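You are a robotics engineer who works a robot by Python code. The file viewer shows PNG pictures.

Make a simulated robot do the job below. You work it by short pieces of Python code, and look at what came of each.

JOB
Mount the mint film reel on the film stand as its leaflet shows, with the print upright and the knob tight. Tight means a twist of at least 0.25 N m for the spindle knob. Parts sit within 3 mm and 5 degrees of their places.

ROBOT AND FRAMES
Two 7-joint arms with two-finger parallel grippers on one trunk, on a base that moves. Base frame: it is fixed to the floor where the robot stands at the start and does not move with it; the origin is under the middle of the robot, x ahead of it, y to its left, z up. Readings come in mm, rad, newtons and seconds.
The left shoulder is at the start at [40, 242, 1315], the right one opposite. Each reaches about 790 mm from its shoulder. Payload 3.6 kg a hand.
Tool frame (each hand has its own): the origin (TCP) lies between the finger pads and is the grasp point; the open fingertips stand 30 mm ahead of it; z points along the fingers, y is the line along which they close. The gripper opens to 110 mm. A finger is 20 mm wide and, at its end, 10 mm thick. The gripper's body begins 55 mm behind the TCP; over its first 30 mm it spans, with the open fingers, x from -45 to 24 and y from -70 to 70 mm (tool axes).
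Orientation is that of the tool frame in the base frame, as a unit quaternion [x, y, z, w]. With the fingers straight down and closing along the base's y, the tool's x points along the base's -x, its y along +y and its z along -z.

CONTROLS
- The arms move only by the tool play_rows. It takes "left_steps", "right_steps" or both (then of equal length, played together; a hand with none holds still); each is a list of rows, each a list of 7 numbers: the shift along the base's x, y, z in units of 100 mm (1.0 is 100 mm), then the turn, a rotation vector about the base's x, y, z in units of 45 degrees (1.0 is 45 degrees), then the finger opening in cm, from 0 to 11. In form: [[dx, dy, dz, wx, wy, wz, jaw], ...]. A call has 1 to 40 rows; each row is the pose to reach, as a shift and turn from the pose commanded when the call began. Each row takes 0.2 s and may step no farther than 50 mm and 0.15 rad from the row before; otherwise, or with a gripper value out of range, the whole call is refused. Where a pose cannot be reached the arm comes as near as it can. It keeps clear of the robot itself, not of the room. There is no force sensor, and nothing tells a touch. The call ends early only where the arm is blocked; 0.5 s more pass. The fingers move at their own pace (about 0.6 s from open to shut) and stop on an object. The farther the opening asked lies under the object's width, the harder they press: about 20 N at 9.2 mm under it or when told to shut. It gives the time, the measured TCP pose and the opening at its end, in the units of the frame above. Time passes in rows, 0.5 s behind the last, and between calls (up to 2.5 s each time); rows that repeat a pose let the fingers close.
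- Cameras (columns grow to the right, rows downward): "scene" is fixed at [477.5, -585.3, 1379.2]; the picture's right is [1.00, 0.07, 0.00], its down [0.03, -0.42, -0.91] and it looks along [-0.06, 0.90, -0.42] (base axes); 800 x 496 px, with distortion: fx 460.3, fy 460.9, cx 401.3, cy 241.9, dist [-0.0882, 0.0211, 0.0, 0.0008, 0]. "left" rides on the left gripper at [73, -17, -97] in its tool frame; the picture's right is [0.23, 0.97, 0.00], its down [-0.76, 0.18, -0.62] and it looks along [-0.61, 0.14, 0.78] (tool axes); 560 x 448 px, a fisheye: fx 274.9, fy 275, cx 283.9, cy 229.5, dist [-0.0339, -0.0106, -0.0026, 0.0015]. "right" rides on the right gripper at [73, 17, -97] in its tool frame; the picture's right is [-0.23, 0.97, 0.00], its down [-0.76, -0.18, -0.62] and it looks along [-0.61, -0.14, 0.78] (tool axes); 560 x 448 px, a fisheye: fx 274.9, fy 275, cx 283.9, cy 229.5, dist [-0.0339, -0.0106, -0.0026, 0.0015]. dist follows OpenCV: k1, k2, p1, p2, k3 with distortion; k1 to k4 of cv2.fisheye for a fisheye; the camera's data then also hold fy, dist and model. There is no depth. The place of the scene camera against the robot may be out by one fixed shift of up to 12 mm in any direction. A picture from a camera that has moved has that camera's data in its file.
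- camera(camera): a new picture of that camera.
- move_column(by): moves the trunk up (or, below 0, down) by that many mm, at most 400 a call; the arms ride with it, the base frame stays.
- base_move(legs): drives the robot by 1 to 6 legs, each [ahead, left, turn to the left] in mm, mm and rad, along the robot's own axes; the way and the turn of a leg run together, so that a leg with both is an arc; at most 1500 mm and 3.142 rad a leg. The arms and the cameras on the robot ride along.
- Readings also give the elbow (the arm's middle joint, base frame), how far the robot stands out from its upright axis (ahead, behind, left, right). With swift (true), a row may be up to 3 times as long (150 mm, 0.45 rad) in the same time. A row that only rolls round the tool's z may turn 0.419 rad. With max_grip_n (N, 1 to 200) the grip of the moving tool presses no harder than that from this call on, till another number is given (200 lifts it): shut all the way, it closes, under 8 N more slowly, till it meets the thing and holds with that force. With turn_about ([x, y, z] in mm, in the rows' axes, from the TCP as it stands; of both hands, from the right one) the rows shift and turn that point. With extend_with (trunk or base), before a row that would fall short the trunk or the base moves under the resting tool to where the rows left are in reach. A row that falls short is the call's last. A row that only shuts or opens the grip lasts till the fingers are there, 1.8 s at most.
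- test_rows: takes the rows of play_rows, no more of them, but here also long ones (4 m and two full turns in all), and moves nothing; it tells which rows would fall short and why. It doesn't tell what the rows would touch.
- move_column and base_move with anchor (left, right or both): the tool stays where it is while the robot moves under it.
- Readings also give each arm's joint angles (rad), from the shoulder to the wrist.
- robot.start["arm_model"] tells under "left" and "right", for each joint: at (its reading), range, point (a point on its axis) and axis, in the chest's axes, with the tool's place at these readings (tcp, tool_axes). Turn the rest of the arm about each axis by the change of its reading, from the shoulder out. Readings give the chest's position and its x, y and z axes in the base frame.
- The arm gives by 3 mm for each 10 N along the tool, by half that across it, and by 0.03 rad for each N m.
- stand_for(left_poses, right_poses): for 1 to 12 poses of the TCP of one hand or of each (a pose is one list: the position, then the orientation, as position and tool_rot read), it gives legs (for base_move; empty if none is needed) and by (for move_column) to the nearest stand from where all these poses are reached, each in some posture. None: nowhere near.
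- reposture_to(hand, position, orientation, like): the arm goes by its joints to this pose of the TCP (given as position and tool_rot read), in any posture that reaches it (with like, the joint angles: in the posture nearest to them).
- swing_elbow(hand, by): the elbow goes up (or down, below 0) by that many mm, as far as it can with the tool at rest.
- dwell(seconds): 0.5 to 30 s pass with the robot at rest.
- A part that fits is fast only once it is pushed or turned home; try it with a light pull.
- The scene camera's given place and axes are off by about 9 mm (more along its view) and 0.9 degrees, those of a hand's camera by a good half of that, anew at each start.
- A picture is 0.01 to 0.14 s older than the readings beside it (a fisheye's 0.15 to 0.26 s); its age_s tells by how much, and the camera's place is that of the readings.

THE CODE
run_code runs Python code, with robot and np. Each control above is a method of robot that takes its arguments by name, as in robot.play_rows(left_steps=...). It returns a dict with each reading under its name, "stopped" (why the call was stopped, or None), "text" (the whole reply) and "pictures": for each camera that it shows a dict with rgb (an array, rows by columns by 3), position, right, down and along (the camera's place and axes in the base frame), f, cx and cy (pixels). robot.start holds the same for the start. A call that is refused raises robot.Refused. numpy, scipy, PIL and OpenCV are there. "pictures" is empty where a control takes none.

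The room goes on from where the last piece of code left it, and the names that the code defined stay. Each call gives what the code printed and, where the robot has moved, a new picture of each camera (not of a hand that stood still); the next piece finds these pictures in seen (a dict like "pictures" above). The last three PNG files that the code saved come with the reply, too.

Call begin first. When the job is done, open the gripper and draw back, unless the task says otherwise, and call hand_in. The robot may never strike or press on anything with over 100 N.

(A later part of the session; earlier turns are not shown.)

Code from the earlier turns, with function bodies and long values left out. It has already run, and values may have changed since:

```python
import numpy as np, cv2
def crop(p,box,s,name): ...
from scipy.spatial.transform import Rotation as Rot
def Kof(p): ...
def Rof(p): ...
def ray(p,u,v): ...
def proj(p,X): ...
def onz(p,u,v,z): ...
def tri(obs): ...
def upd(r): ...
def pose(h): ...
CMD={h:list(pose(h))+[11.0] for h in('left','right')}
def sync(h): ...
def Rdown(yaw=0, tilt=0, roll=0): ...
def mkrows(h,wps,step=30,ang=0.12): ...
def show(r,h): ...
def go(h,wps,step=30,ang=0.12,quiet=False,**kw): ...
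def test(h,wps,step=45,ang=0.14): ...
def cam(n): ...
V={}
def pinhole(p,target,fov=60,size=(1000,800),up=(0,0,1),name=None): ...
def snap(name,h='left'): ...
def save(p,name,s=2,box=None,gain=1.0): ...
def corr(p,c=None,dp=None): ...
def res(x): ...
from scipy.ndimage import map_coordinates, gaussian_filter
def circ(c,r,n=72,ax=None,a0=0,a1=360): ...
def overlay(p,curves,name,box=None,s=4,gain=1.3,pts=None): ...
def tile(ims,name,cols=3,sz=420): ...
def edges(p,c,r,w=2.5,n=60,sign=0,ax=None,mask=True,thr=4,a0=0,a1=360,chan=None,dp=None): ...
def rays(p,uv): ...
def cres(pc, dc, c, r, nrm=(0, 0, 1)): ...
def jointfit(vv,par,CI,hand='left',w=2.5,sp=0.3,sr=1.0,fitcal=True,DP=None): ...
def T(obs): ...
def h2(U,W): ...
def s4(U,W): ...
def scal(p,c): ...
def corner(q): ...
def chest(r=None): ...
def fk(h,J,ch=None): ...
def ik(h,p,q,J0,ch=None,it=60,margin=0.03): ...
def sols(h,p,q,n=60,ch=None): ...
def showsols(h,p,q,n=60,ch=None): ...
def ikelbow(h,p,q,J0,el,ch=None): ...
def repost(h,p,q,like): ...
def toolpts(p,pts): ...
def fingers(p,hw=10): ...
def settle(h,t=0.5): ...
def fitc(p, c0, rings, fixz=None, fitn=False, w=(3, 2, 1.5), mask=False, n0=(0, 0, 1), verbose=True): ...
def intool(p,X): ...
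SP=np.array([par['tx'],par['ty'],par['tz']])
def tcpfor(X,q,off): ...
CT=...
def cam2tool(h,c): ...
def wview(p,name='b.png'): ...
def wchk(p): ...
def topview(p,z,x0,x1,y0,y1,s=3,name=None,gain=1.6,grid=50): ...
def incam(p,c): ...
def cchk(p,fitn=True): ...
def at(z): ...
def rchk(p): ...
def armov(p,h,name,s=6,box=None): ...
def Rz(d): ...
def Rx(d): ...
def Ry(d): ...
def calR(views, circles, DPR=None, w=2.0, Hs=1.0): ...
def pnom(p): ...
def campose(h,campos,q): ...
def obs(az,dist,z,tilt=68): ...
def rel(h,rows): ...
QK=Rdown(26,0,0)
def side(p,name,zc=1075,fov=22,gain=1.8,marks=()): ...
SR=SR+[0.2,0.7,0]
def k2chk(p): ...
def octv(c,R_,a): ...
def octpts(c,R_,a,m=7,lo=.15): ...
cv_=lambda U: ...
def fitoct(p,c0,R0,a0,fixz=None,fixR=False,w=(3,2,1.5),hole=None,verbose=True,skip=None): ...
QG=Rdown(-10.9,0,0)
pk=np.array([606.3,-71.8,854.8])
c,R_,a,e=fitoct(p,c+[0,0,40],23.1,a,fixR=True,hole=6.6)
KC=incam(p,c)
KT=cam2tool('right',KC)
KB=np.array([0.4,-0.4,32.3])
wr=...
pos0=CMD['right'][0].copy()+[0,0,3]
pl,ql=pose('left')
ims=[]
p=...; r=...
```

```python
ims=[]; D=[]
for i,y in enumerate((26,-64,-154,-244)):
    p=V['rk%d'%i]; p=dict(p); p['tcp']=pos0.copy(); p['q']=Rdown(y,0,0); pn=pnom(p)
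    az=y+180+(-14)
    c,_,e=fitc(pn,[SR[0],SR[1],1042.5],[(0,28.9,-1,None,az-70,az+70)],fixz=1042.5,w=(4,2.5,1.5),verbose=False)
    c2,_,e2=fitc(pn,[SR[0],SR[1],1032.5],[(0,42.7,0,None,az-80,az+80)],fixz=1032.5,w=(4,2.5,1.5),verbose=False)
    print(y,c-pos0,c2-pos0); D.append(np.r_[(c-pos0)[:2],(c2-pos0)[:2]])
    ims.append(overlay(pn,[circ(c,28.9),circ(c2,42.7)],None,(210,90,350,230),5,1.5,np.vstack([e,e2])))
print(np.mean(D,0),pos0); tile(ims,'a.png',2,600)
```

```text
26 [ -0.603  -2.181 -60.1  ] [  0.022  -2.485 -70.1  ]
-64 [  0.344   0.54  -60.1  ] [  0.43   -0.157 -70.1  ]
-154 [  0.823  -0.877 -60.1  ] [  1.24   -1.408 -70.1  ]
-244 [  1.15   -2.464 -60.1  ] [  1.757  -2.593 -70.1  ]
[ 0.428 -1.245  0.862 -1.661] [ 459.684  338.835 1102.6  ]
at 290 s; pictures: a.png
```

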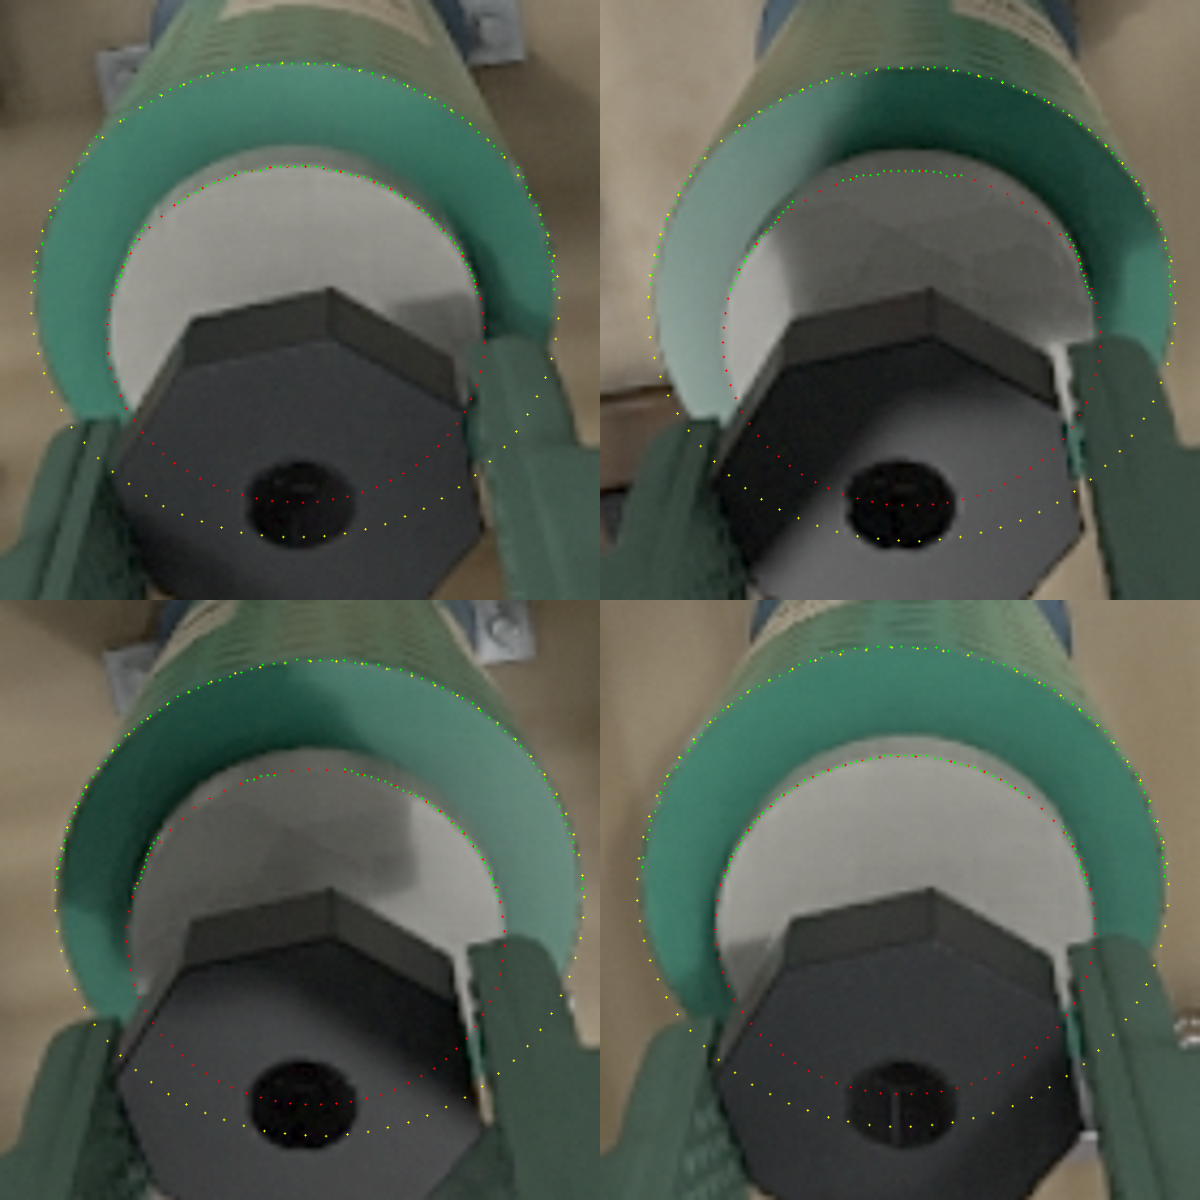

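```python
AX=np.array([459.9,337.35]); KO=np.array([1.6,-0.27,0])
def kp(z,yaw,off=None):
    q=Rdown(yaw,0,0); return (np.r_[AX,z]-q.apply(KO if off is None else off),q)
def arc(z0,y0,z1,y1,step=8,off=None,jaw=None):
    n=max(1,int(np.ceil(abs(y1-y0)/step))); return [kp(z0+(z1-z0)*i/n,y0+(y1-y0)*i/n,off)+(jaw,) for i in range(1,n+1)]
go('right',arc(1102.6,-244,1100,40,20),ang=0.4,step=50)
ims=[]
for z in(1097,1094,1092,1090):
    go('right',[kp(z,40)],step=1); upd(robot.dwell(seconds=.5)); p=snap('lz%d'%z); snap('rz%d'%z,'right'); ims.append(side(p,None,1065,16)[1])
    if z==1092: break
tile(ims,'a.png',3,560)
```

```text
right pos [ 462.2  338.9 1100. ] err [1.248 0.315 0.   ] rot err deg [-0.039  0.108 -0.23 ] grip 44.5 J [ 2.082 -0.126 -1.892  1.072 -1.599  1.747 -2.81 ] elbow [432.7, 51.1, 1309.1] stopped None
right pos [ 463.2  339.5 1095.3] err [ 2.248  0.915 -1.7  ] rot err deg [-0.039  0.108 -0.122] grip 44.5 J [ 2.075 -0.122 -1.892  1.08  -1.6    1.738 -2.798] elbow [438.9, 51.9, 1308.1] stopped None
right pos [ 462.3  338.5 1093.3] err [ 1.348 -0.085 -0.7  ] rot err deg [-0.039  0.108 -0.122] grip 44.5 J [ 2.072 -0.12  -1.894  1.086 -1.602  1.733 -2.793] elbow [438.2, 52.1, 1304.0] stopped None
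right pos [ 462.6  339.1 1091.5] err [ 1.648  0.515 -0.5  ] rot err deg [-0.039  0.108 -0.122] grip 44.5 J [ 2.068 -0.12  -1.894  1.086 -1.604  1.73  -2.791] elbow [436.5, 50.4, 1305.7] stopped None
at 298 s; pictures: scene, right, a.png
```

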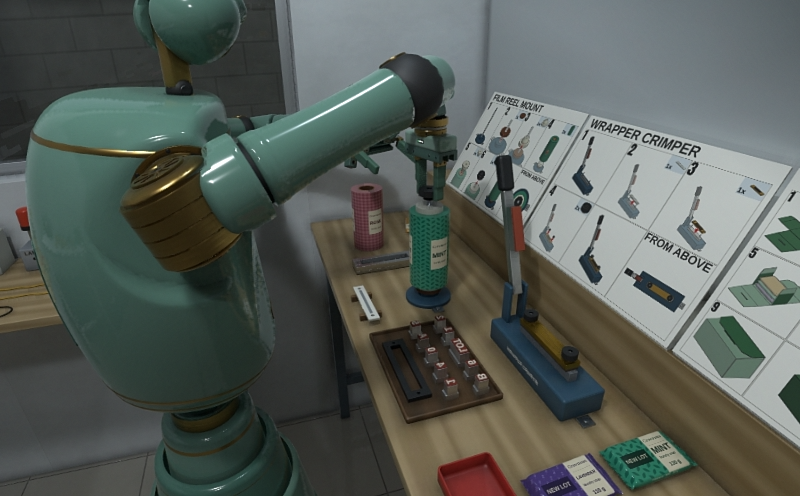

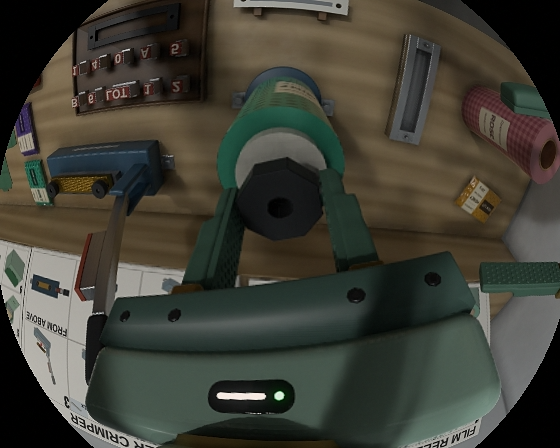

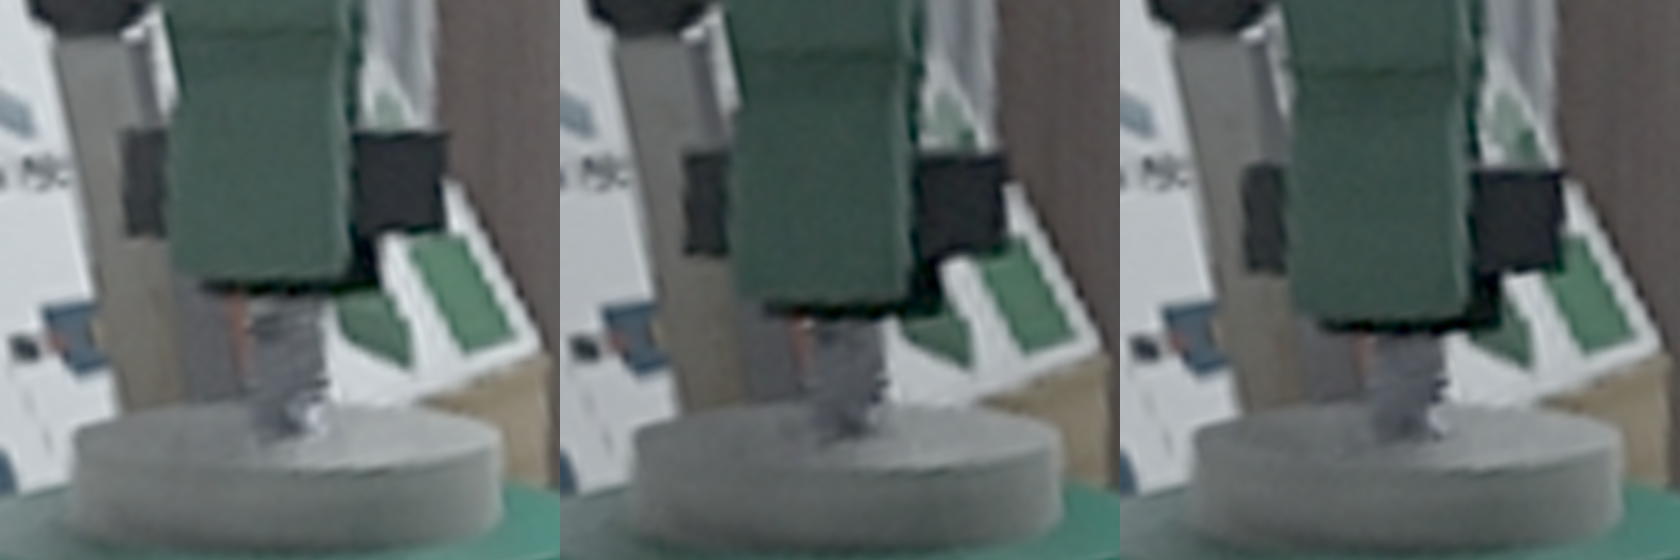

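```python
LREF=corr(V['lz1097'])
def sideimg(p):
    q=dict(LREF); q['rgb']=p['rgb']; return pinhole(q,[SP[0],SP[1],1065],16,(900,900))
def edge_z(o,cols,zlo,zhi,sign):
    g=o['rgb'].astype(float).mean(2); s_=o['f']/np.linalg.norm(o['position']-[SP[0],SP[1],1065]); pr=gaussian_filter(np.log(g[:,cols[0]:cols[1]].mean(1)+8),5); d=sign*np.gradient(pr)
    r0,r1=int(450-(zhi-1065)*s_),int(450-(zlo-1065)*s_); j=r0+np.argmax(d[r0:r1]); w=np.maximum(d[j-12:j+13]-.6*d[j],0); rr=(w*np.arange(j-12,j+13)).sum()/w.sum()
    return 1065-(rr-450)/s_
def kmeas(p,zc):
    o=sideimg(p); top=zc-1097+1085
    return edge_z(o,(585,690),top-4,top+6,-1),edge_z(o,(630,690),top-14-4,top-14+6,1)
for z in(1097,1094,1092): print(z,np.round(kmeas(V['lz%d'%z],z),2))
z=1092; last=kmeas(V['lz1092'],z)[0]
for k in range(8):
    z-=1.5; go('right',[kp(z,40)],step=.75,quiet=True); r=upd(robot.dwell(seconds=.5)); p=snap('lz'); m=kmeas(p,z); print(z,np.round(m,2),r['right_position'],r['right_grip_width'])
    if last-m[0]<0.7: break
    last=m[0]
ZC=z; side(p,'a.png',1065,16);
```

```text
1097 [1084.74 1071.27]
1094 [1081.82 1068.18]
1092 [1079.69 1066.14]
1090.5 [1078.28 1064.53] [460.0, 337.9, 1089.3] 44.5
1089.0 [1076.56 1062.91] [461.9, 338.8, 1088.5] 44.5
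1087.5 [1075.87 1062.08] [461.5, 339.1, 1088.0] 44.5
at 302 s; pictures: scene, right, a.png
```

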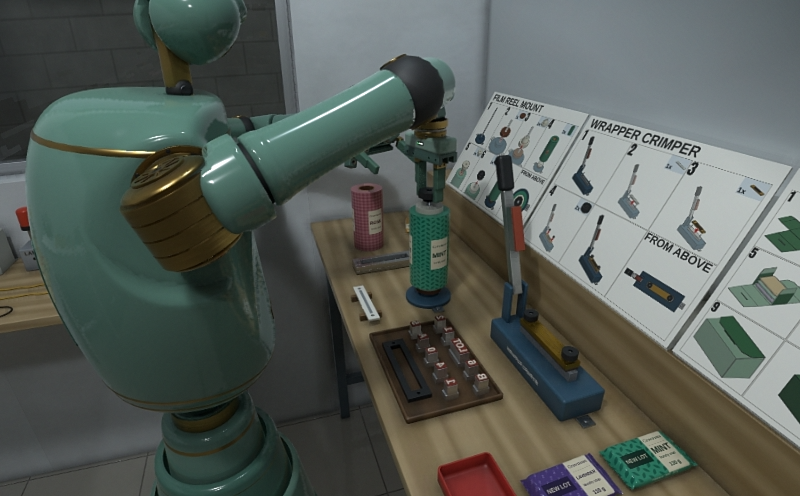

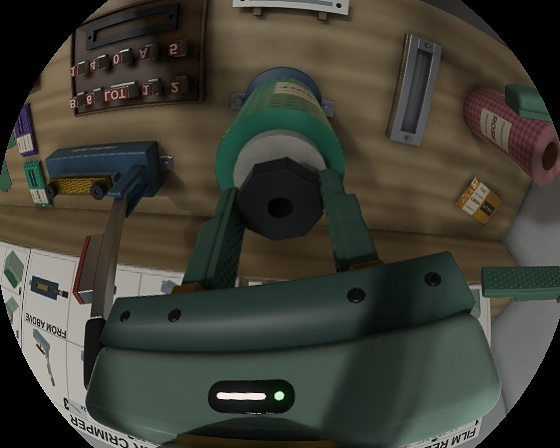

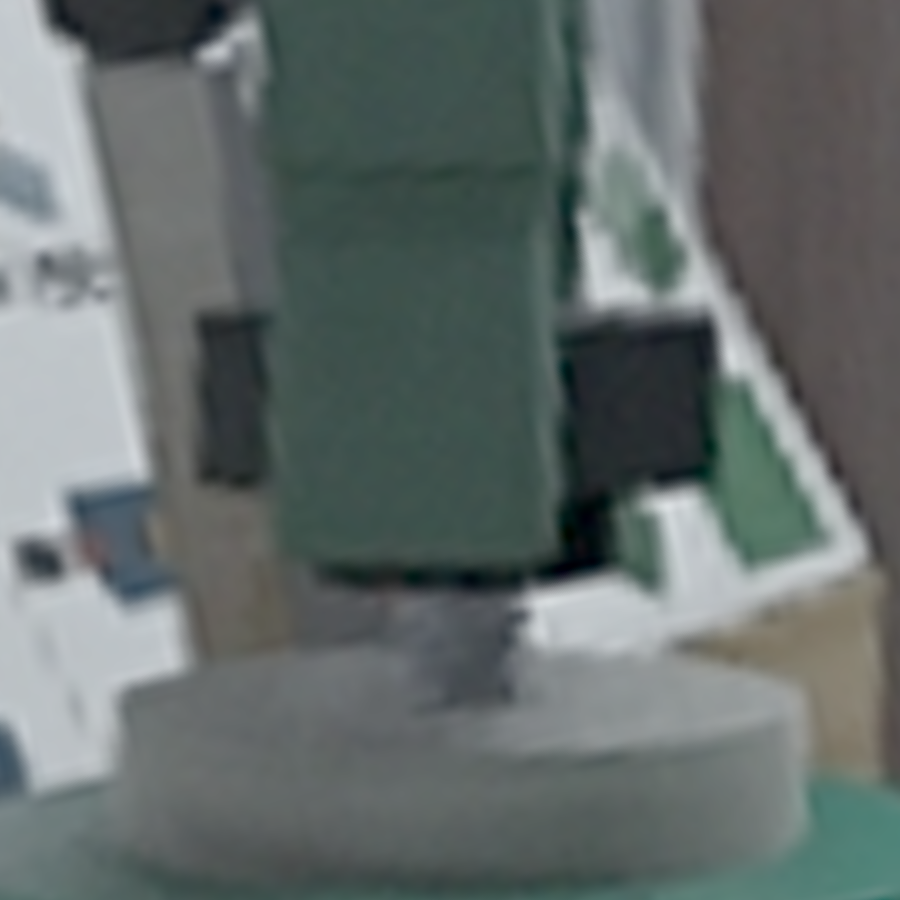

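```python
go('right',[kp(1086.6,40)],step=.75,quiet=True); r=upd(robot.dwell(seconds=.5)); p0_=snap('lz'); print(np.round(kmeas(p0_,1088),2))
r=go('right',arc(1086.6,40,1086.0,-140,7.5),ang=0.149,step=50); r=settle('right'); p=snap('lz2'); pr_=snap('rz','right'); print(np.round(kmeas(p,1087),2))
tile([side(p0_,None,1065,16)[1],side(p,None,1065,16)[1]],'a.png',2,750)
```

```text
[1074.78 1060.6 ]
right pos [ 459.4  337.1 1084.8] err [ 0.552  0.985 -1.2  ] rot err deg [ 0.     0.    -0.122] grip 44.5 J [ 2.044 -0.105 -1.866  1.114 -1.646  1.733  0.374] elbow [439.8, 48.8, 1298.8] stopped None
right pos [ 459.3  337.2 1084.8] err [ 0.452  1.085 -1.2  ] rot err deg [ 0.     0.    -0.014] grip 44.5 J [ 2.044 -0.105 -1.866  1.114 -1.646  1.731  0.372] elbow [439.8, 48.8, 1298.8] stopped None
[1074.33 1059.72]
at 309 s; pictures: scene, right, a.png
```

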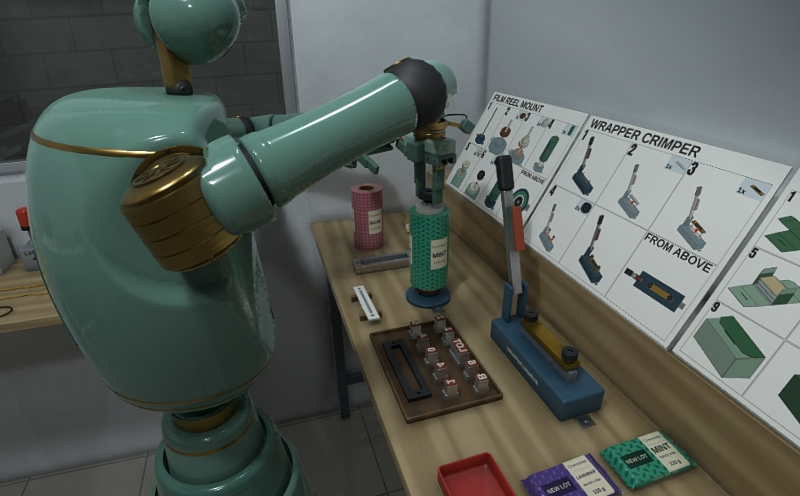

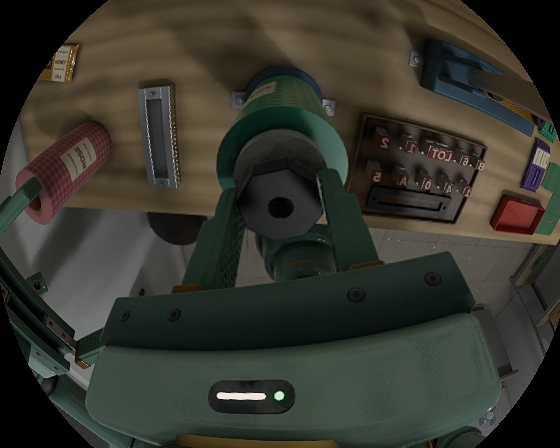

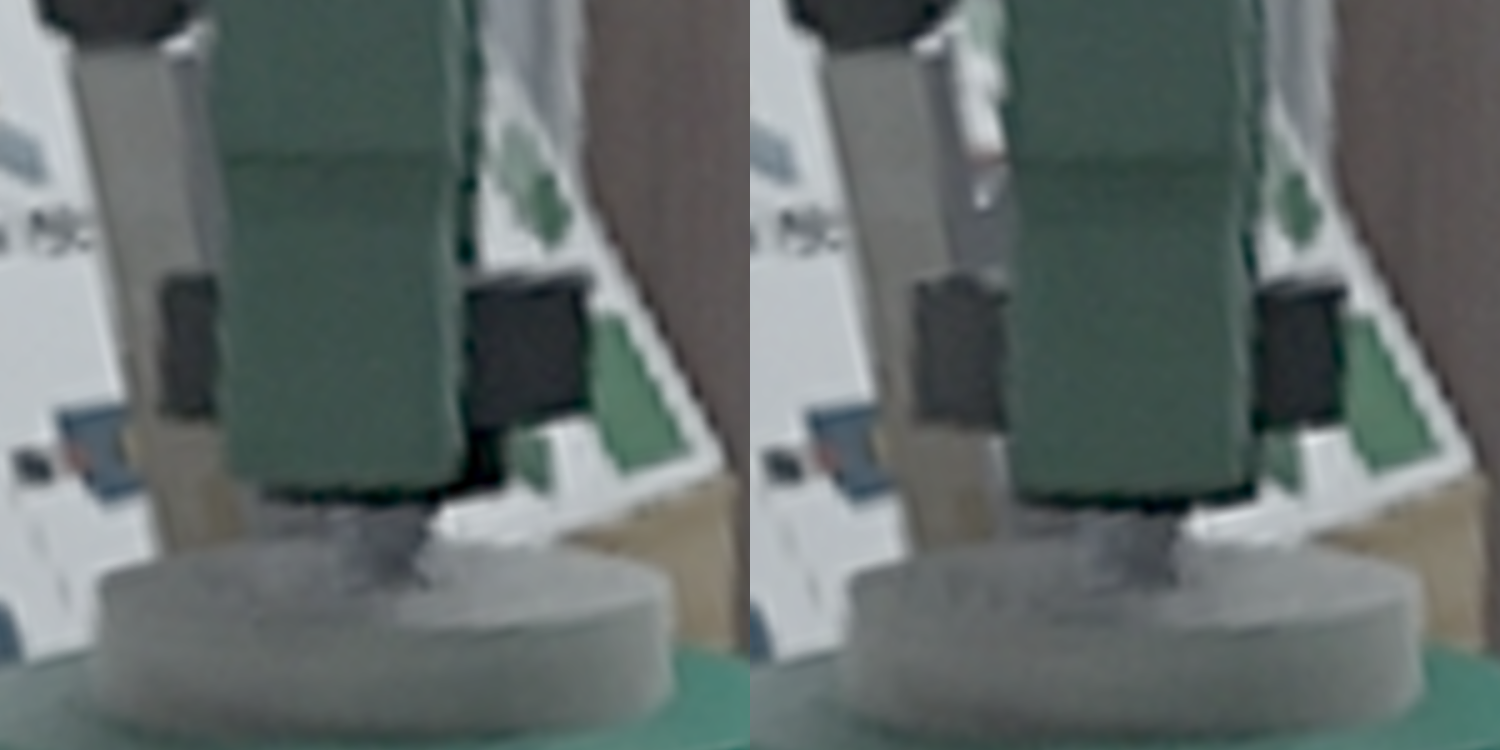

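```python
z=1086.0; base=np.mean(kmeas(V['lz2'],z))-z; 
for k in range(7):
    z-=1.2; go('right',[kp(z,-140)],step=.6,quiet=True); r=upd(robot.dwell(seconds=.5)); p=snap('lz'); m=kmeas(p,z); lag=np.mean(m)-z-base; print(round(z,1),np.round(m,2),'lag',round(lag,2),r['right_position'],r['right_grip_width'])
    if lag>1.3: break
ZC=z; side(p,'a.png',1065,16);
```

```text
1084.8 [1072.85 1058.4 ] lag -0.19 [459.9, 335.8, 1084.1] 44.5
1083.6 [1072.76 1058.4 ] lag 0.96 [459.9, 335.8, 1084.1] 44.5
1082.4 [1072.88 1058.35] lag 2.2 [459.8, 335.8, 1084.1] 44.5
at 312 s; pictures: scene, a.png
```

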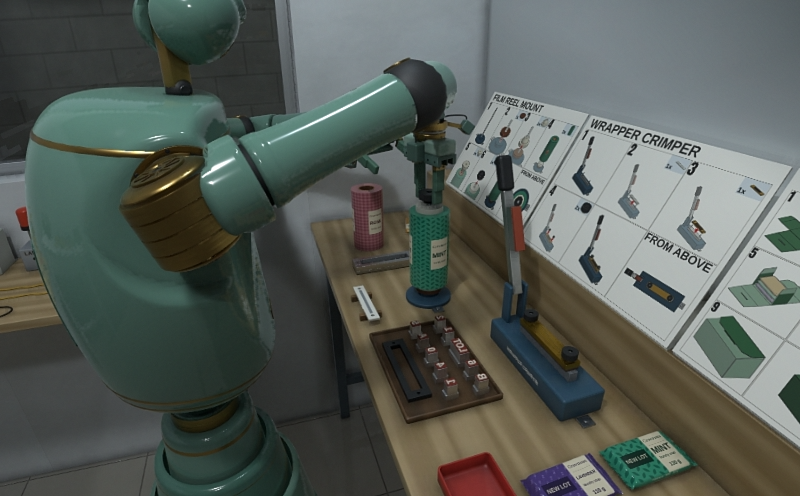

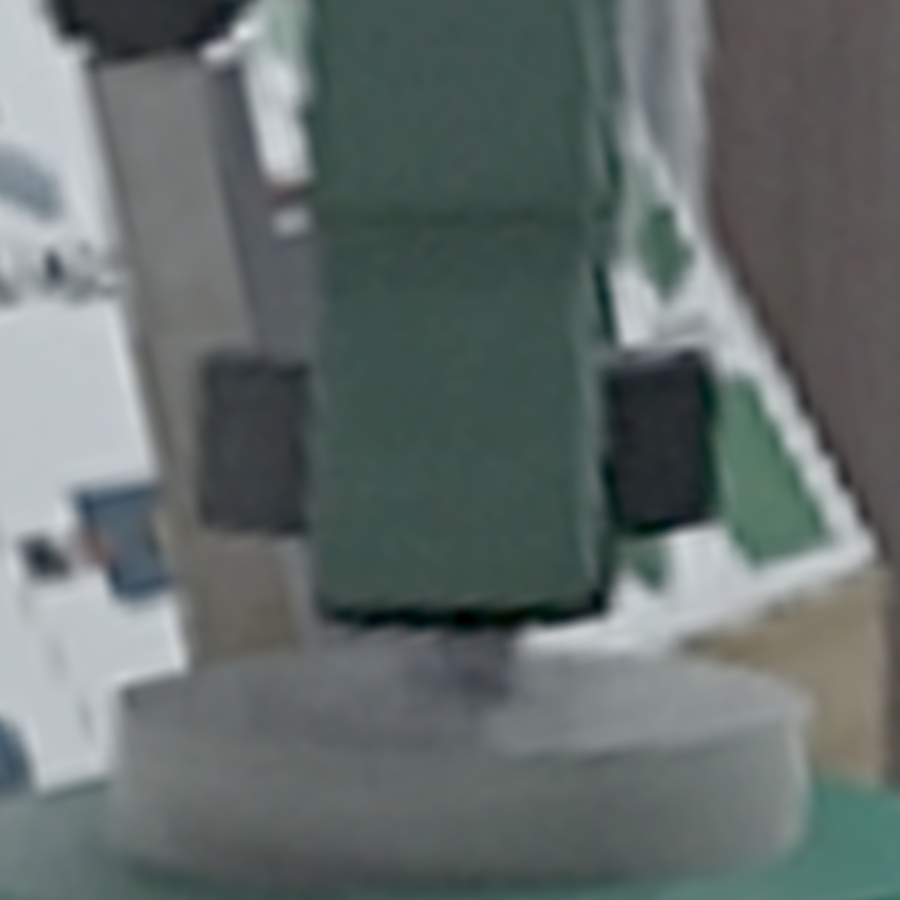

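```python
p0_=V['lz']
r=go('right',arc(1082.4,-140,1082.4,-275,7.5),ang=0.149,step=50); r=settle('right'); p=snap('lz2'); pr_=snap('rz2','right')
tile([side(p0_,None,1065,16)[1],side(p,None,1065,16)[1]],'a.png',2,750)
```

```text
right pos [ 461.8  339.4 1083.8] err [2.03  0.433 1.4  ] rot err deg [ 0.077 -0.085 -0.19 ] grip 44.5 J [ 1.997 -0.103 -1.806  1.1   -1.74   1.778  2.719] elbow [445.0, 51.2, 1291.6] stopped None
right pos [ 461.8  339.4 1083.8] err [2.03  0.433 1.4  ] rot err deg [ 0.077 -0.085 -0.19 ] grip 44.5 J [ 1.997 -0.103 -1.806  1.1   -1.74   1.778  2.719] elbow [445.0, 51.2, 1291.6] stopped None
at 317 s; pictures: scene, right, a.png
```

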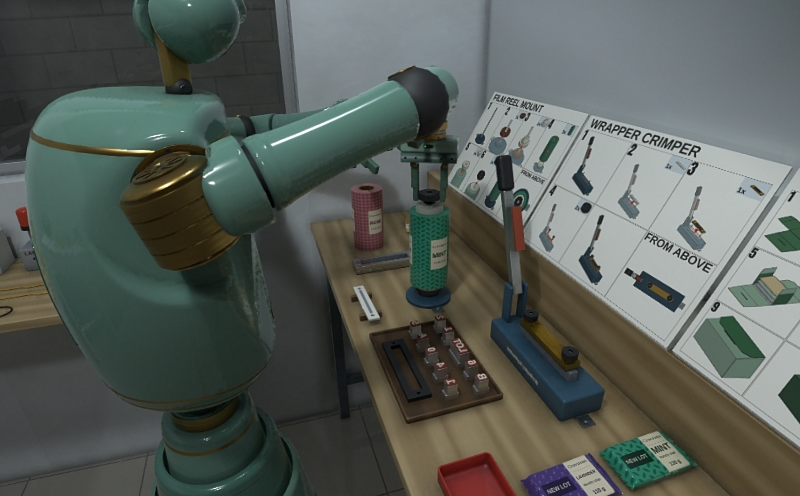

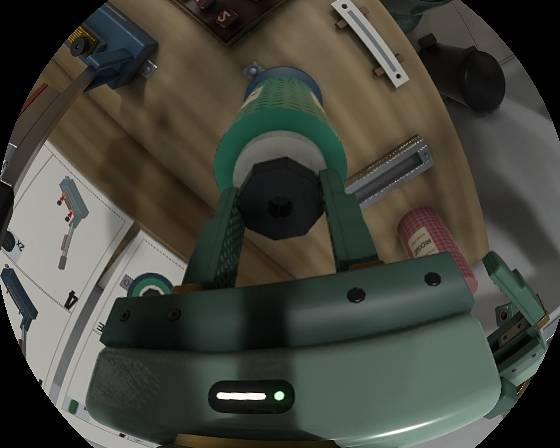

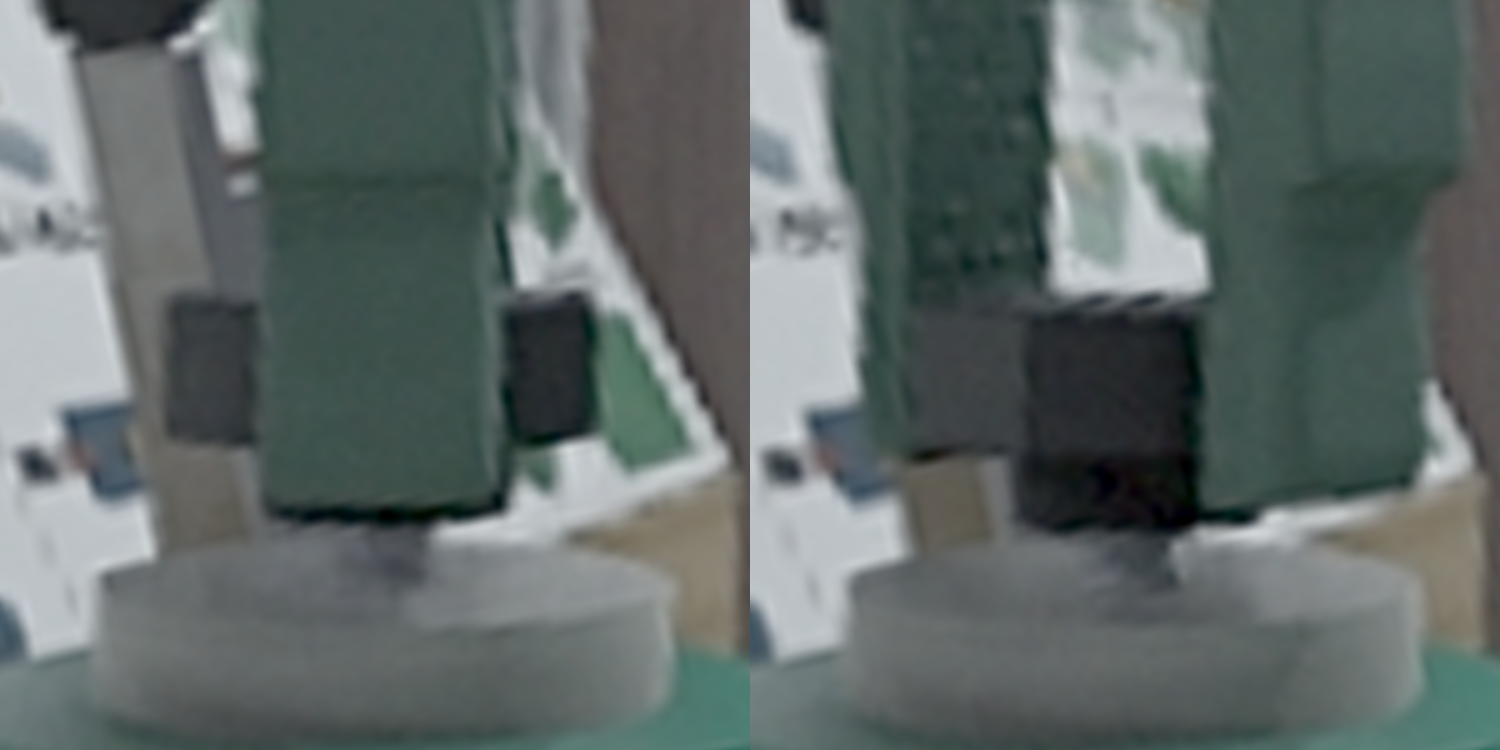

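```python
Z0=np.zeros(3)
def yawof(q): 
    x=q.apply([-1,0,0]); return np.degrees(np.arctan2(x[1],x[0]))
def wrap(a,m=360): return (a+m/2)%m-m/2
def knobin(p,ztop=None):
    # knob angle in the hand (deg) and centre in the tool frame
    pp=dict(p); pp['tcp']=np.array([0,0,1000.]); pp['q']=Rdown(0,0,0); pn=pnom(pp); best=None
    for a0 in(0,11,22.5,34):
        try:
            c,R_,a,e=fitoct(pn,[-0.5,0,1000-KZ],22.7,a0,fixR=True,hole=6.5,w=(4,3,2,1.5),verbose=False)
        except Exception as ex: continue
        u=proj(pn,octpts(c,R_,a,41,0)); sc=np.sum(np.min(np.linalg.norm(e[:,None]-u[None],axis=2),1)<0.6)
        if best is None or sc>best[0]: best=(sc,c,a)
    return round(wrap(best[2]-22.5,45),2),Rdown(0,0,0).inv().apply(best[1]-[0,0,1000]).round(2),best[0]
KZ=15.5
print(knobin(V['r27']),knobin(V['rz']),knobin(V['rz2']))
def rewind(z,y0,y1):
    go('right',[(None,None,5.0),(None,None,5.8),(None,None,5.8)],quiet=True)
    go('right',arc(CMD['right'][0][2],y0,z,y1,22,Z0),ang=0.4,step=50,quiet=True) if False else None
    go('right',[kp(z,y0,Z0)],quiet=True)
    go('right',arc(z,y0,z,y1,22,Z0),ang=0.4,step=50,quiet=True)
    upd(robot.dwell(seconds=.5))
go('right',[kp(1083.8,-275)],quiet=True)
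rewind(1085.3,-275,40); p=snap('lz'); pr_=snap('rz','right'); print('open',np.round(kmeas(p,1084),2),knobin(pr_))
side(p,'a.png',1065,16);
```

```text
(np.float64(0.62), array([ 2.78, -0.  , 14.16]), np.int64(48)) (np.float64(0.31), array([ 0.86, -0.11, 17.3 ]), np.int64(43)) (np.float64(1.26), array([ 3.17,  0.07, 14.15]), np.int64(49))
open [1071.19 1057.94] (np.float64(1.16), array([ 1.77,  0.54, 14.97]), np.int64(56))
at 323 s; pictures: scene, right, a.png
```

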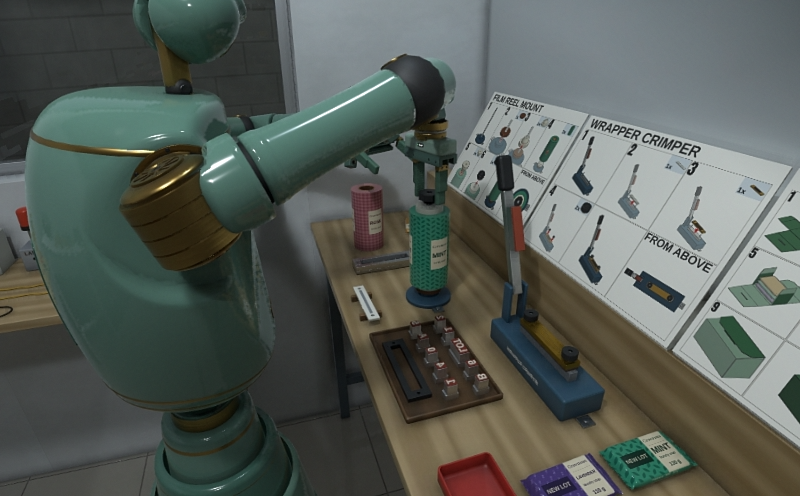

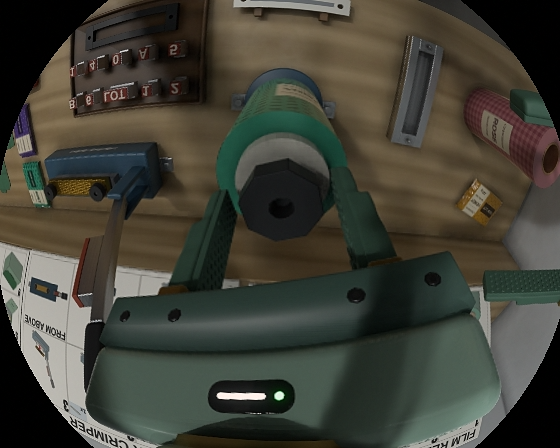

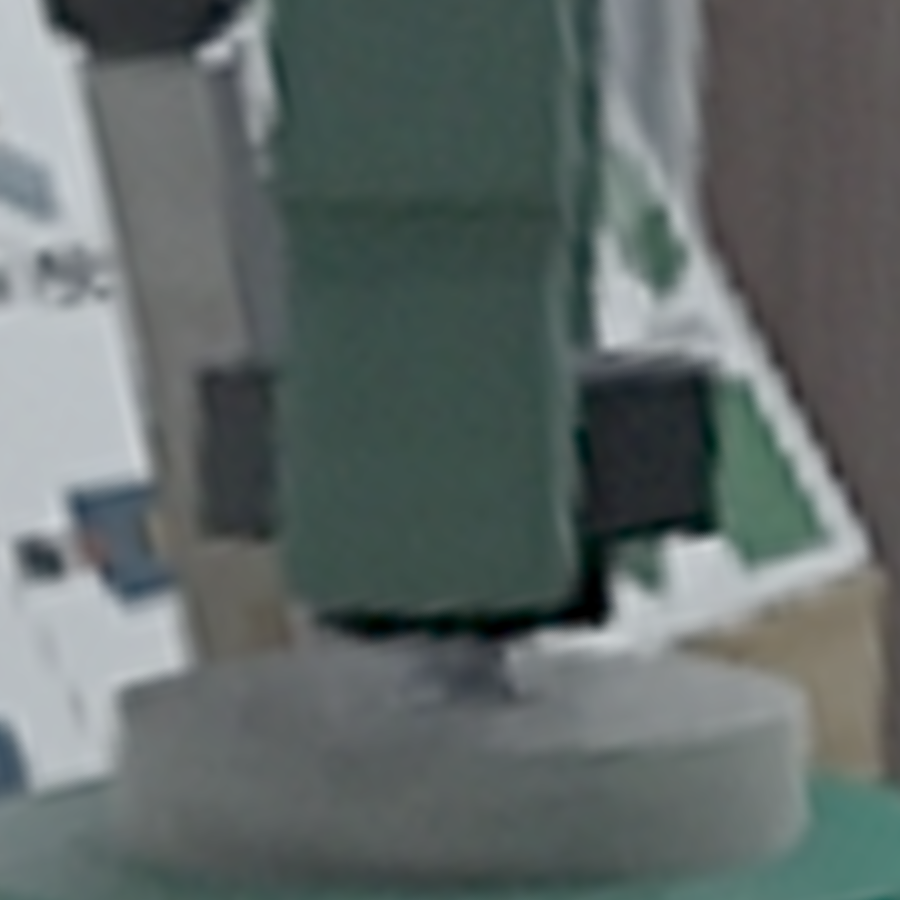

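```python
LOG=[]
def state(tag):
    r=upd(robot.dwell(seconds=.5)); p=snap('rz','right'); qc=CMD['right'][1]
    e1=np.degrees((pose('right')[1]*qc.inv()).as_rotvec())[2]
    qcam=Rot.from_matrix(Rof(corr(p)))*CT['right'][1].inv(); e2=np.degrees((qcam*qc.inv()).as_rotvec())[2]
    k=knobin(p); LOG.append((tag,e1,e2,k[0],p))
    print(tag,'yaw lag %.2f / %.2f deg'%(e1,e2),'knob in hand',k[0],k[1],'dz %.1f'%(pose('right')[0][2]-CMD['right'][0][2]),'grip',r['right_grip_width'],'J7',r['right_joint angles'][6]); return (e1+e2)/2,k[0]
def turn(z,y0,y1,pitch,seg=105):
    y=y0; ref=state('y%d'%y)
    while y>y1+1e-6:
        yn=max(y1,y-seg); zn=z-pitch*(y-yn)/360
        r=go('right',arc(z,y,zn,yn,7.5,Z0),ang=0.149,step=50,quiet=True); y,z=yn,zn; s_=state('y%d'%y)
        if r['stopped'] or s_[0]>0.6 or abs(wrap(s_[1]-ref[1],45))>5: print('resistance'); break
    return z,y
def grip():
    go('right',[(None,None,5.0),(None,None,5.0)],quiet=True); go('right',[(None,None,0)]*2,max_grip_n=20,quiet=True)
grip(); z,y=turn(1085.3,40,-275,2.0)
if y==-275:
    rewind(z,-275,40); p=snap('lz3'); print('open',np.round(kmeas(p,1082.5),2)); side(p,'a.png',1065,16)
```

```text
y40 yaw lag -0.01 / 0.08 deg knob in hand 1.5 [ 1.42  0.23 14.88] dz -1.1 grip 44.8 J7 -2.78
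y-65 yaw lag -0.25 / -0.08 deg knob in hand 0.71 [ 2.03  0.2  13.98] dz -1.0 grip 44.8 J7 -0.932
y-170 yaw lag -0.24 / -0.07 deg knob in hand 1.11 [ 1.8   0.23 14.37] dz -1.3 grip 44.8 J7 0.894
y-275 yaw lag -0.11 / -0.12 deg knob in hand 1.21 [ 1.82  0.21 14.52] dz -1.3 grip 44.8 J7 2.714
open [1069.4  1056.31]
at 341 s; pictures: scene, a.png
```

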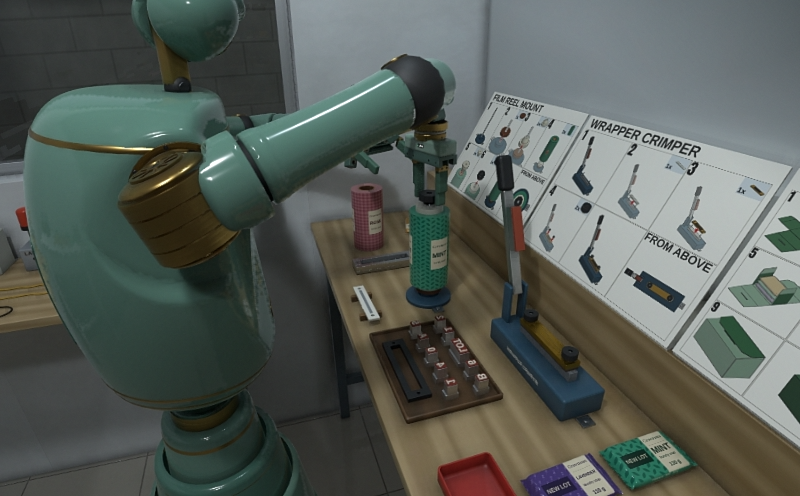

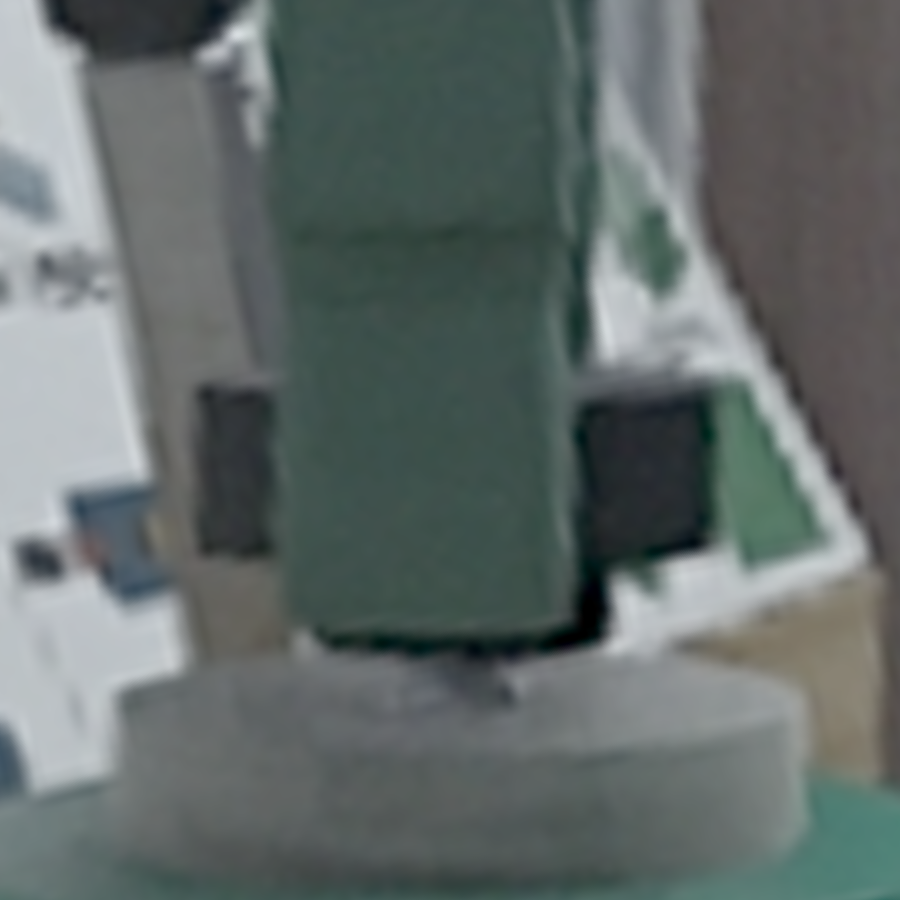

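```python
grip(); z,y=turn(z,40,-275,2.0)
if y==-275:
    rewind(z,-275,40); p=snap('lz4'); print('open',np.round(kmeas(p,z-1.3),2)); side(p,'a.png',1065,16)
```

```text
y40 yaw lag -0.01 / 0.10 deg knob in hand 0.57 [ 1.18  0.07 15.72] dz -0.5 grip 44.5 J7 -2.773
y-65 yaw lag -0.19 / -0.11 deg knob in hand -0.13 [ 1.94  0.08 14.23] dz -0.7 grip 44.5 J7 -0.93
y-170 yaw lag -0.13 / -0.03 deg knob in hand 0.71 [ 1.62  0.26 15.02] dz -0.6 grip 44.5 J7 0.899
y-275 yaw lag -0.27 / -0.11 deg knob in hand 0.46 [ 1.47  0.15 15.34] dz -0.1 grip 44.5 J7 2.721
open [1067.6  1054.81]
at 360 s; pictures: scene, a.png
```

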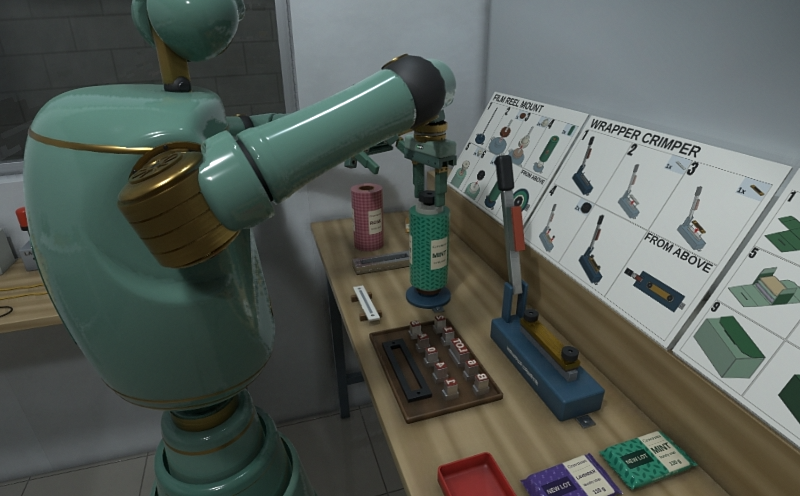

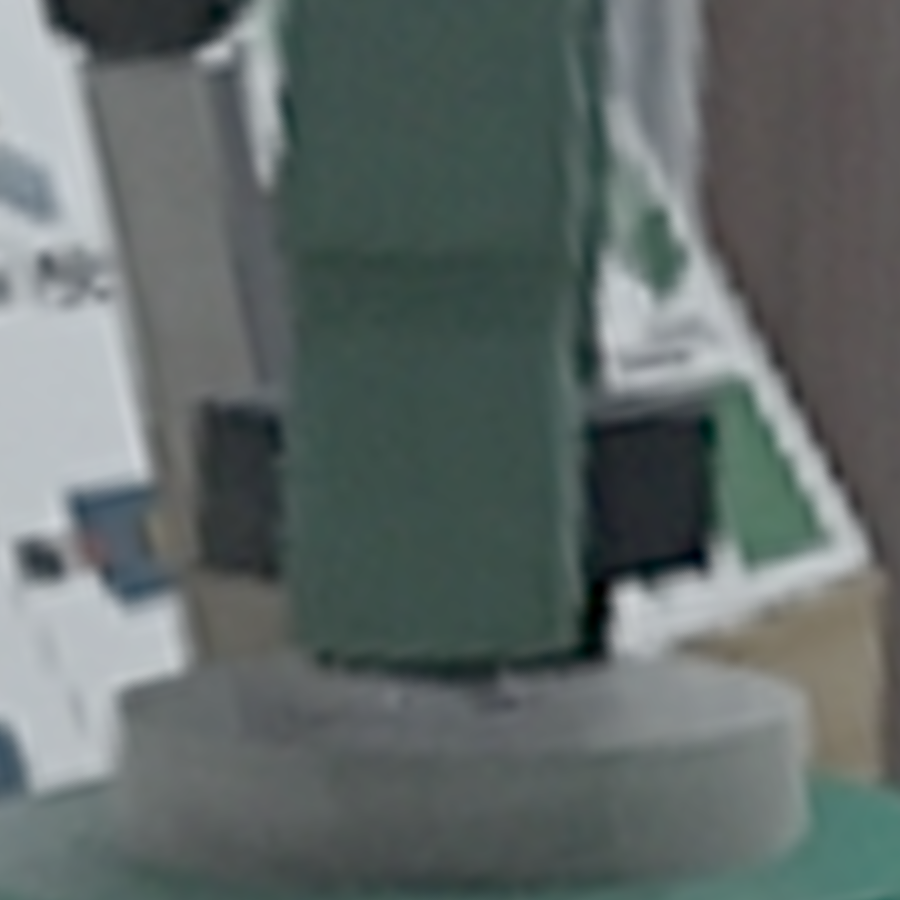

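```python
z+=0.4; go('right',[kp(z,40,Z0)],quiet=True)
grip(); z,y=turn(z,40,-275,1.85,35)
if y==-275:
    rewind(z,-275,40); p=snap('lz5'); print('open',np.round(kmeas(p,z-1.5),2)); side(p,'a.png',1065,16)
```

```text
y40 yaw lag -0.01 / 0.06 deg knob in hand 0.8 [ 0.39 -0.01 15.96] dz 0.2 grip 44.9 J7 -2.765
y5 yaw lag -0.07 / 0.07 deg knob in hand 1.46 [-0.41 -0.38 16.81] dz 0.3 grip 44.9 J7 -2.155
y-30 yaw lag -0.13 / -0.11 deg knob in hand 0.26 [ 0.11 -0.05 15.95] dz 0.3 grip 44.9 J7 -1.545
y-65 yaw lag 0.07 / 0.09 deg knob in hand 0.35 [ 1.26  0.03 14.44] dz 0.0 grip 44.9 J7 -0.937
y-100 yaw lag -0.14 / -0.10 deg knob in hand 1.11 [-1.51 -0.47 18.53] dz 0.0 grip 44.9 J7 -0.325
y-135 yaw lag -0.08 / 0.03 deg knob in hand 0.85 [-1.33 -0.13 18.27] dz -1.2 grip 44.9 J7 0.284
y-170 yaw lag -0.02 / 0.12 deg knob in hand 0.82 [ 1.22  0.18 14.8 ] dz -1.2 grip 44.9 J7 0.894
y-205 yaw lag -0.07 / -0.12 deg knob in hand 0.92 [ 0.71 -0.06 15.41] dz -1.2 grip 44.9 J7 1.504
y-240 yaw lag -0.10 / -0.01 deg knob in hand 0.89 [ 0.29  0.   15.97] dz -1.2 grip 44.9 J7 2.121
y-275 yaw lag 0.22 / 0.13 deg knob in hand 2.04 [-0.02 -0.35 16.24] dz -1.2 grip 44.9 J7 2.721
open [1066.12 1053.09]
at 384 s; pictures: scene, a.png
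```

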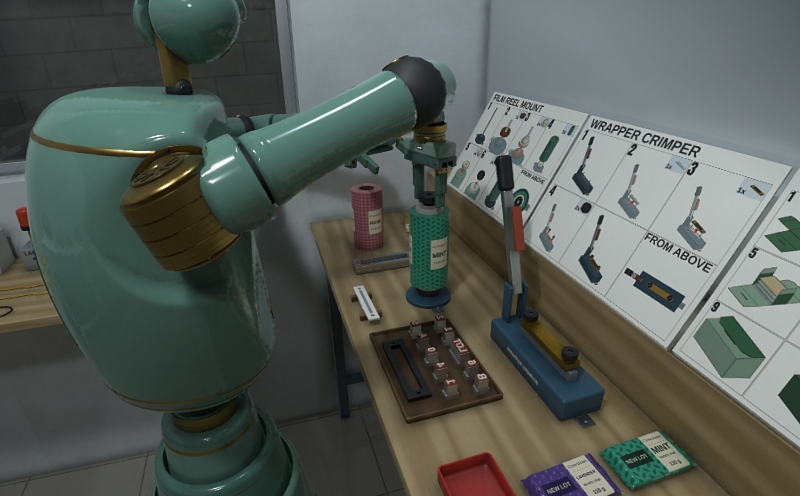

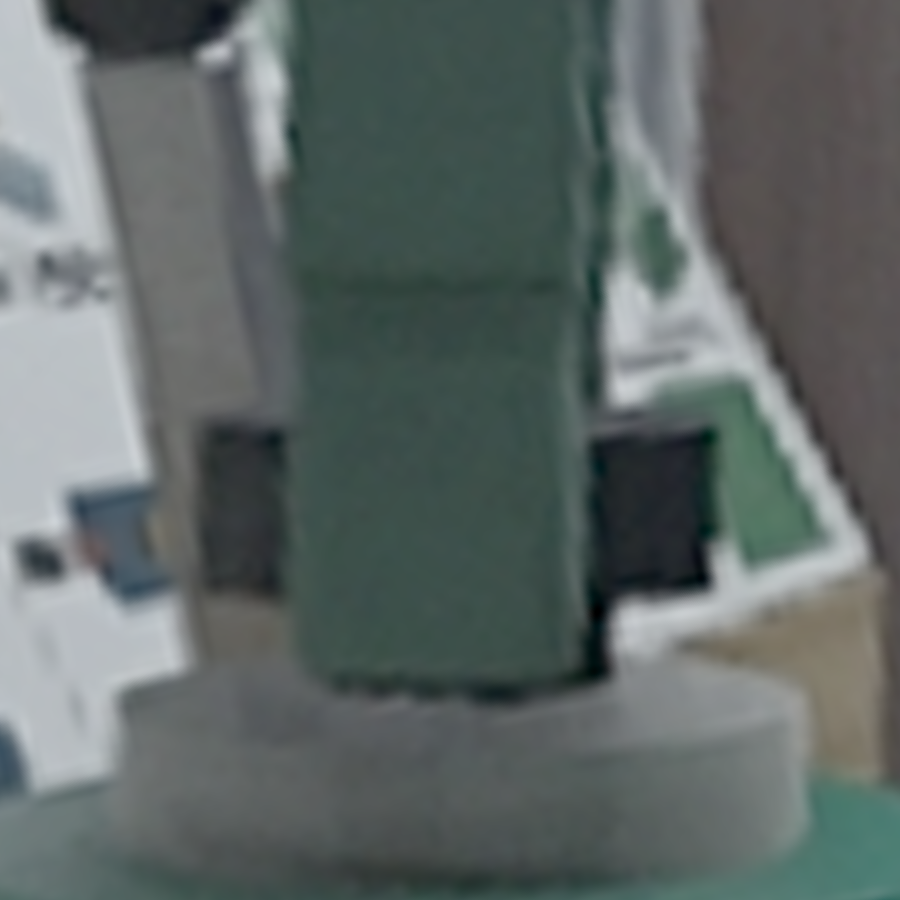

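```python
z+=0.4; go('right',[kp(z,40,Z0)],quiet=True)
grip(); z,y=turn(z,40,-275,1.85,15)
print(z,y); p=snap('lz6'); side(p,'a.png',1065,16);
```

```text
y40 yaw lag -0.01 / 0.19 deg knob in hand 1.47 [-0.85 -0.48 17.18] dz -0.8 grip 44.4 J7 -2.758
y25 yaw lag -0.04 / -0.08 deg knob in hand 1.36 [-0.99 -0.53 17.35] dz -0.8 grip 44.4 J7 -2.496
y10 yaw lag 0.10 / 0.24 deg knob in hand 1.66 [-0.99 -0.45 17.2 ] dz -0.8 grip 44.4 J7 -2.238
y-5 yaw lag -0.04 / -0.00 deg knob in hand 0.3 [-0.76 -0.16 16.7 ] dz -0.2 grip 44.4 J7 -1.972
y-20 yaw lag -0.15 / -0.11 deg knob in hand 2.73 [-0.19  0.02 15.95] dz -0.2 grip 44.4 J7 -1.71
y-35 yaw lag 0.09 / 0.11 deg knob in hand 3.08 [ 0.17  0.05 15.4 ] dz -0.2 grip 44.4 J7 -1.456
y-50 yaw lag -0.05 / 0.01 deg knob in hand 0.94 [ 1.01  0.12 14.44] dz -0.8 grip 44.4 J7 -1.194
y-65 yaw lag 0.16 / 0.16 deg knob in hand 0.64 [ 0.71 -0.03 14.62] dz -0.8 grip 44.4 J7 -0.937
y-80 yaw lag -0.02 / 0.14 deg knob in hand 1.1 [-1.67 -0.24 18.18] dz -0.8 grip 44.4 J7 -0.67
y-95 yaw lag 0.06 / 0.14 deg knob in hand 0.49 [-2.1  -0.49 19.06] dz -0.7 grip 44.4 J7 -0.412
y-110 yaw lag -0.11 / -0.02 deg knob in hand 1.38 [-0.26  0.03 17.08] dz -0.7 grip 44.4 J7 -0.147
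y-125 yaw lag -0.08 / 0.12 deg knob in hand 1.13 [-1.92 -0.28 18.72] dz -0.7 grip 44.4 J7 0.113
y-140 yaw lag -0.01 / -0.03 deg knob in hand 1.49 [-1.9  -0.18 18.73] dz -0.3 grip 44.4 J7 0.375
y-155 yaw lag -0.18 / -0.12 deg knob in hand 1.16 [-1.24 -0.12 17.34] dz -0.3 grip 44.4 J7 0.639
y-170 yaw lag -0.13 / -0.18 deg knob in hand 1.36 [ 1.02  0.29 14.63] dz -0.3 grip 44.4 J7 0.904
y-185 yaw lag -0.27 / -0.17 deg knob in hand 1.34 [ 0.81  0.15 14.96] dz -1.4 grip 44.4 J7 1.159
y-200 yaw lag 0.08 / 0.17 deg knob in hand 1.63 [ 0.19 -0.07 15.63] dz -1.4 grip 44.4 J7 1.419
y-215 yaw lag -0.02 / 0.13 deg knob in hand 0.93 [-0.51 -0.07 16.49] dz -1.5 grip 44.4 J7 1.681
y-230 yaw lag 0.10 / 0.21 deg knob in hand 1.77 [-0.64 -0.05 16.66] dz -1.0 grip 44.4 J7 1.937
y-245 yaw lag -0.19 / -0.10 deg knob in hand 2.02 [-0.26 -0.11 16.28] dz -1.0 grip 44.4 J7 2.203
y-260 yaw lag -0.18 / -0.04 deg knob in hand 1.71 [-0.45 -0.13 16.49] dz -1.0 grip 44.4 J7 2.464
y-275 yaw lag 0.22 / 0.27 deg knob in hand 2.48 [-0.66 -0.29 16.76] dz -1.8 grip 44.4 J7 2.719
1079.3624999999993 -275
at 413 s; pictures: scene, right, a.png
```

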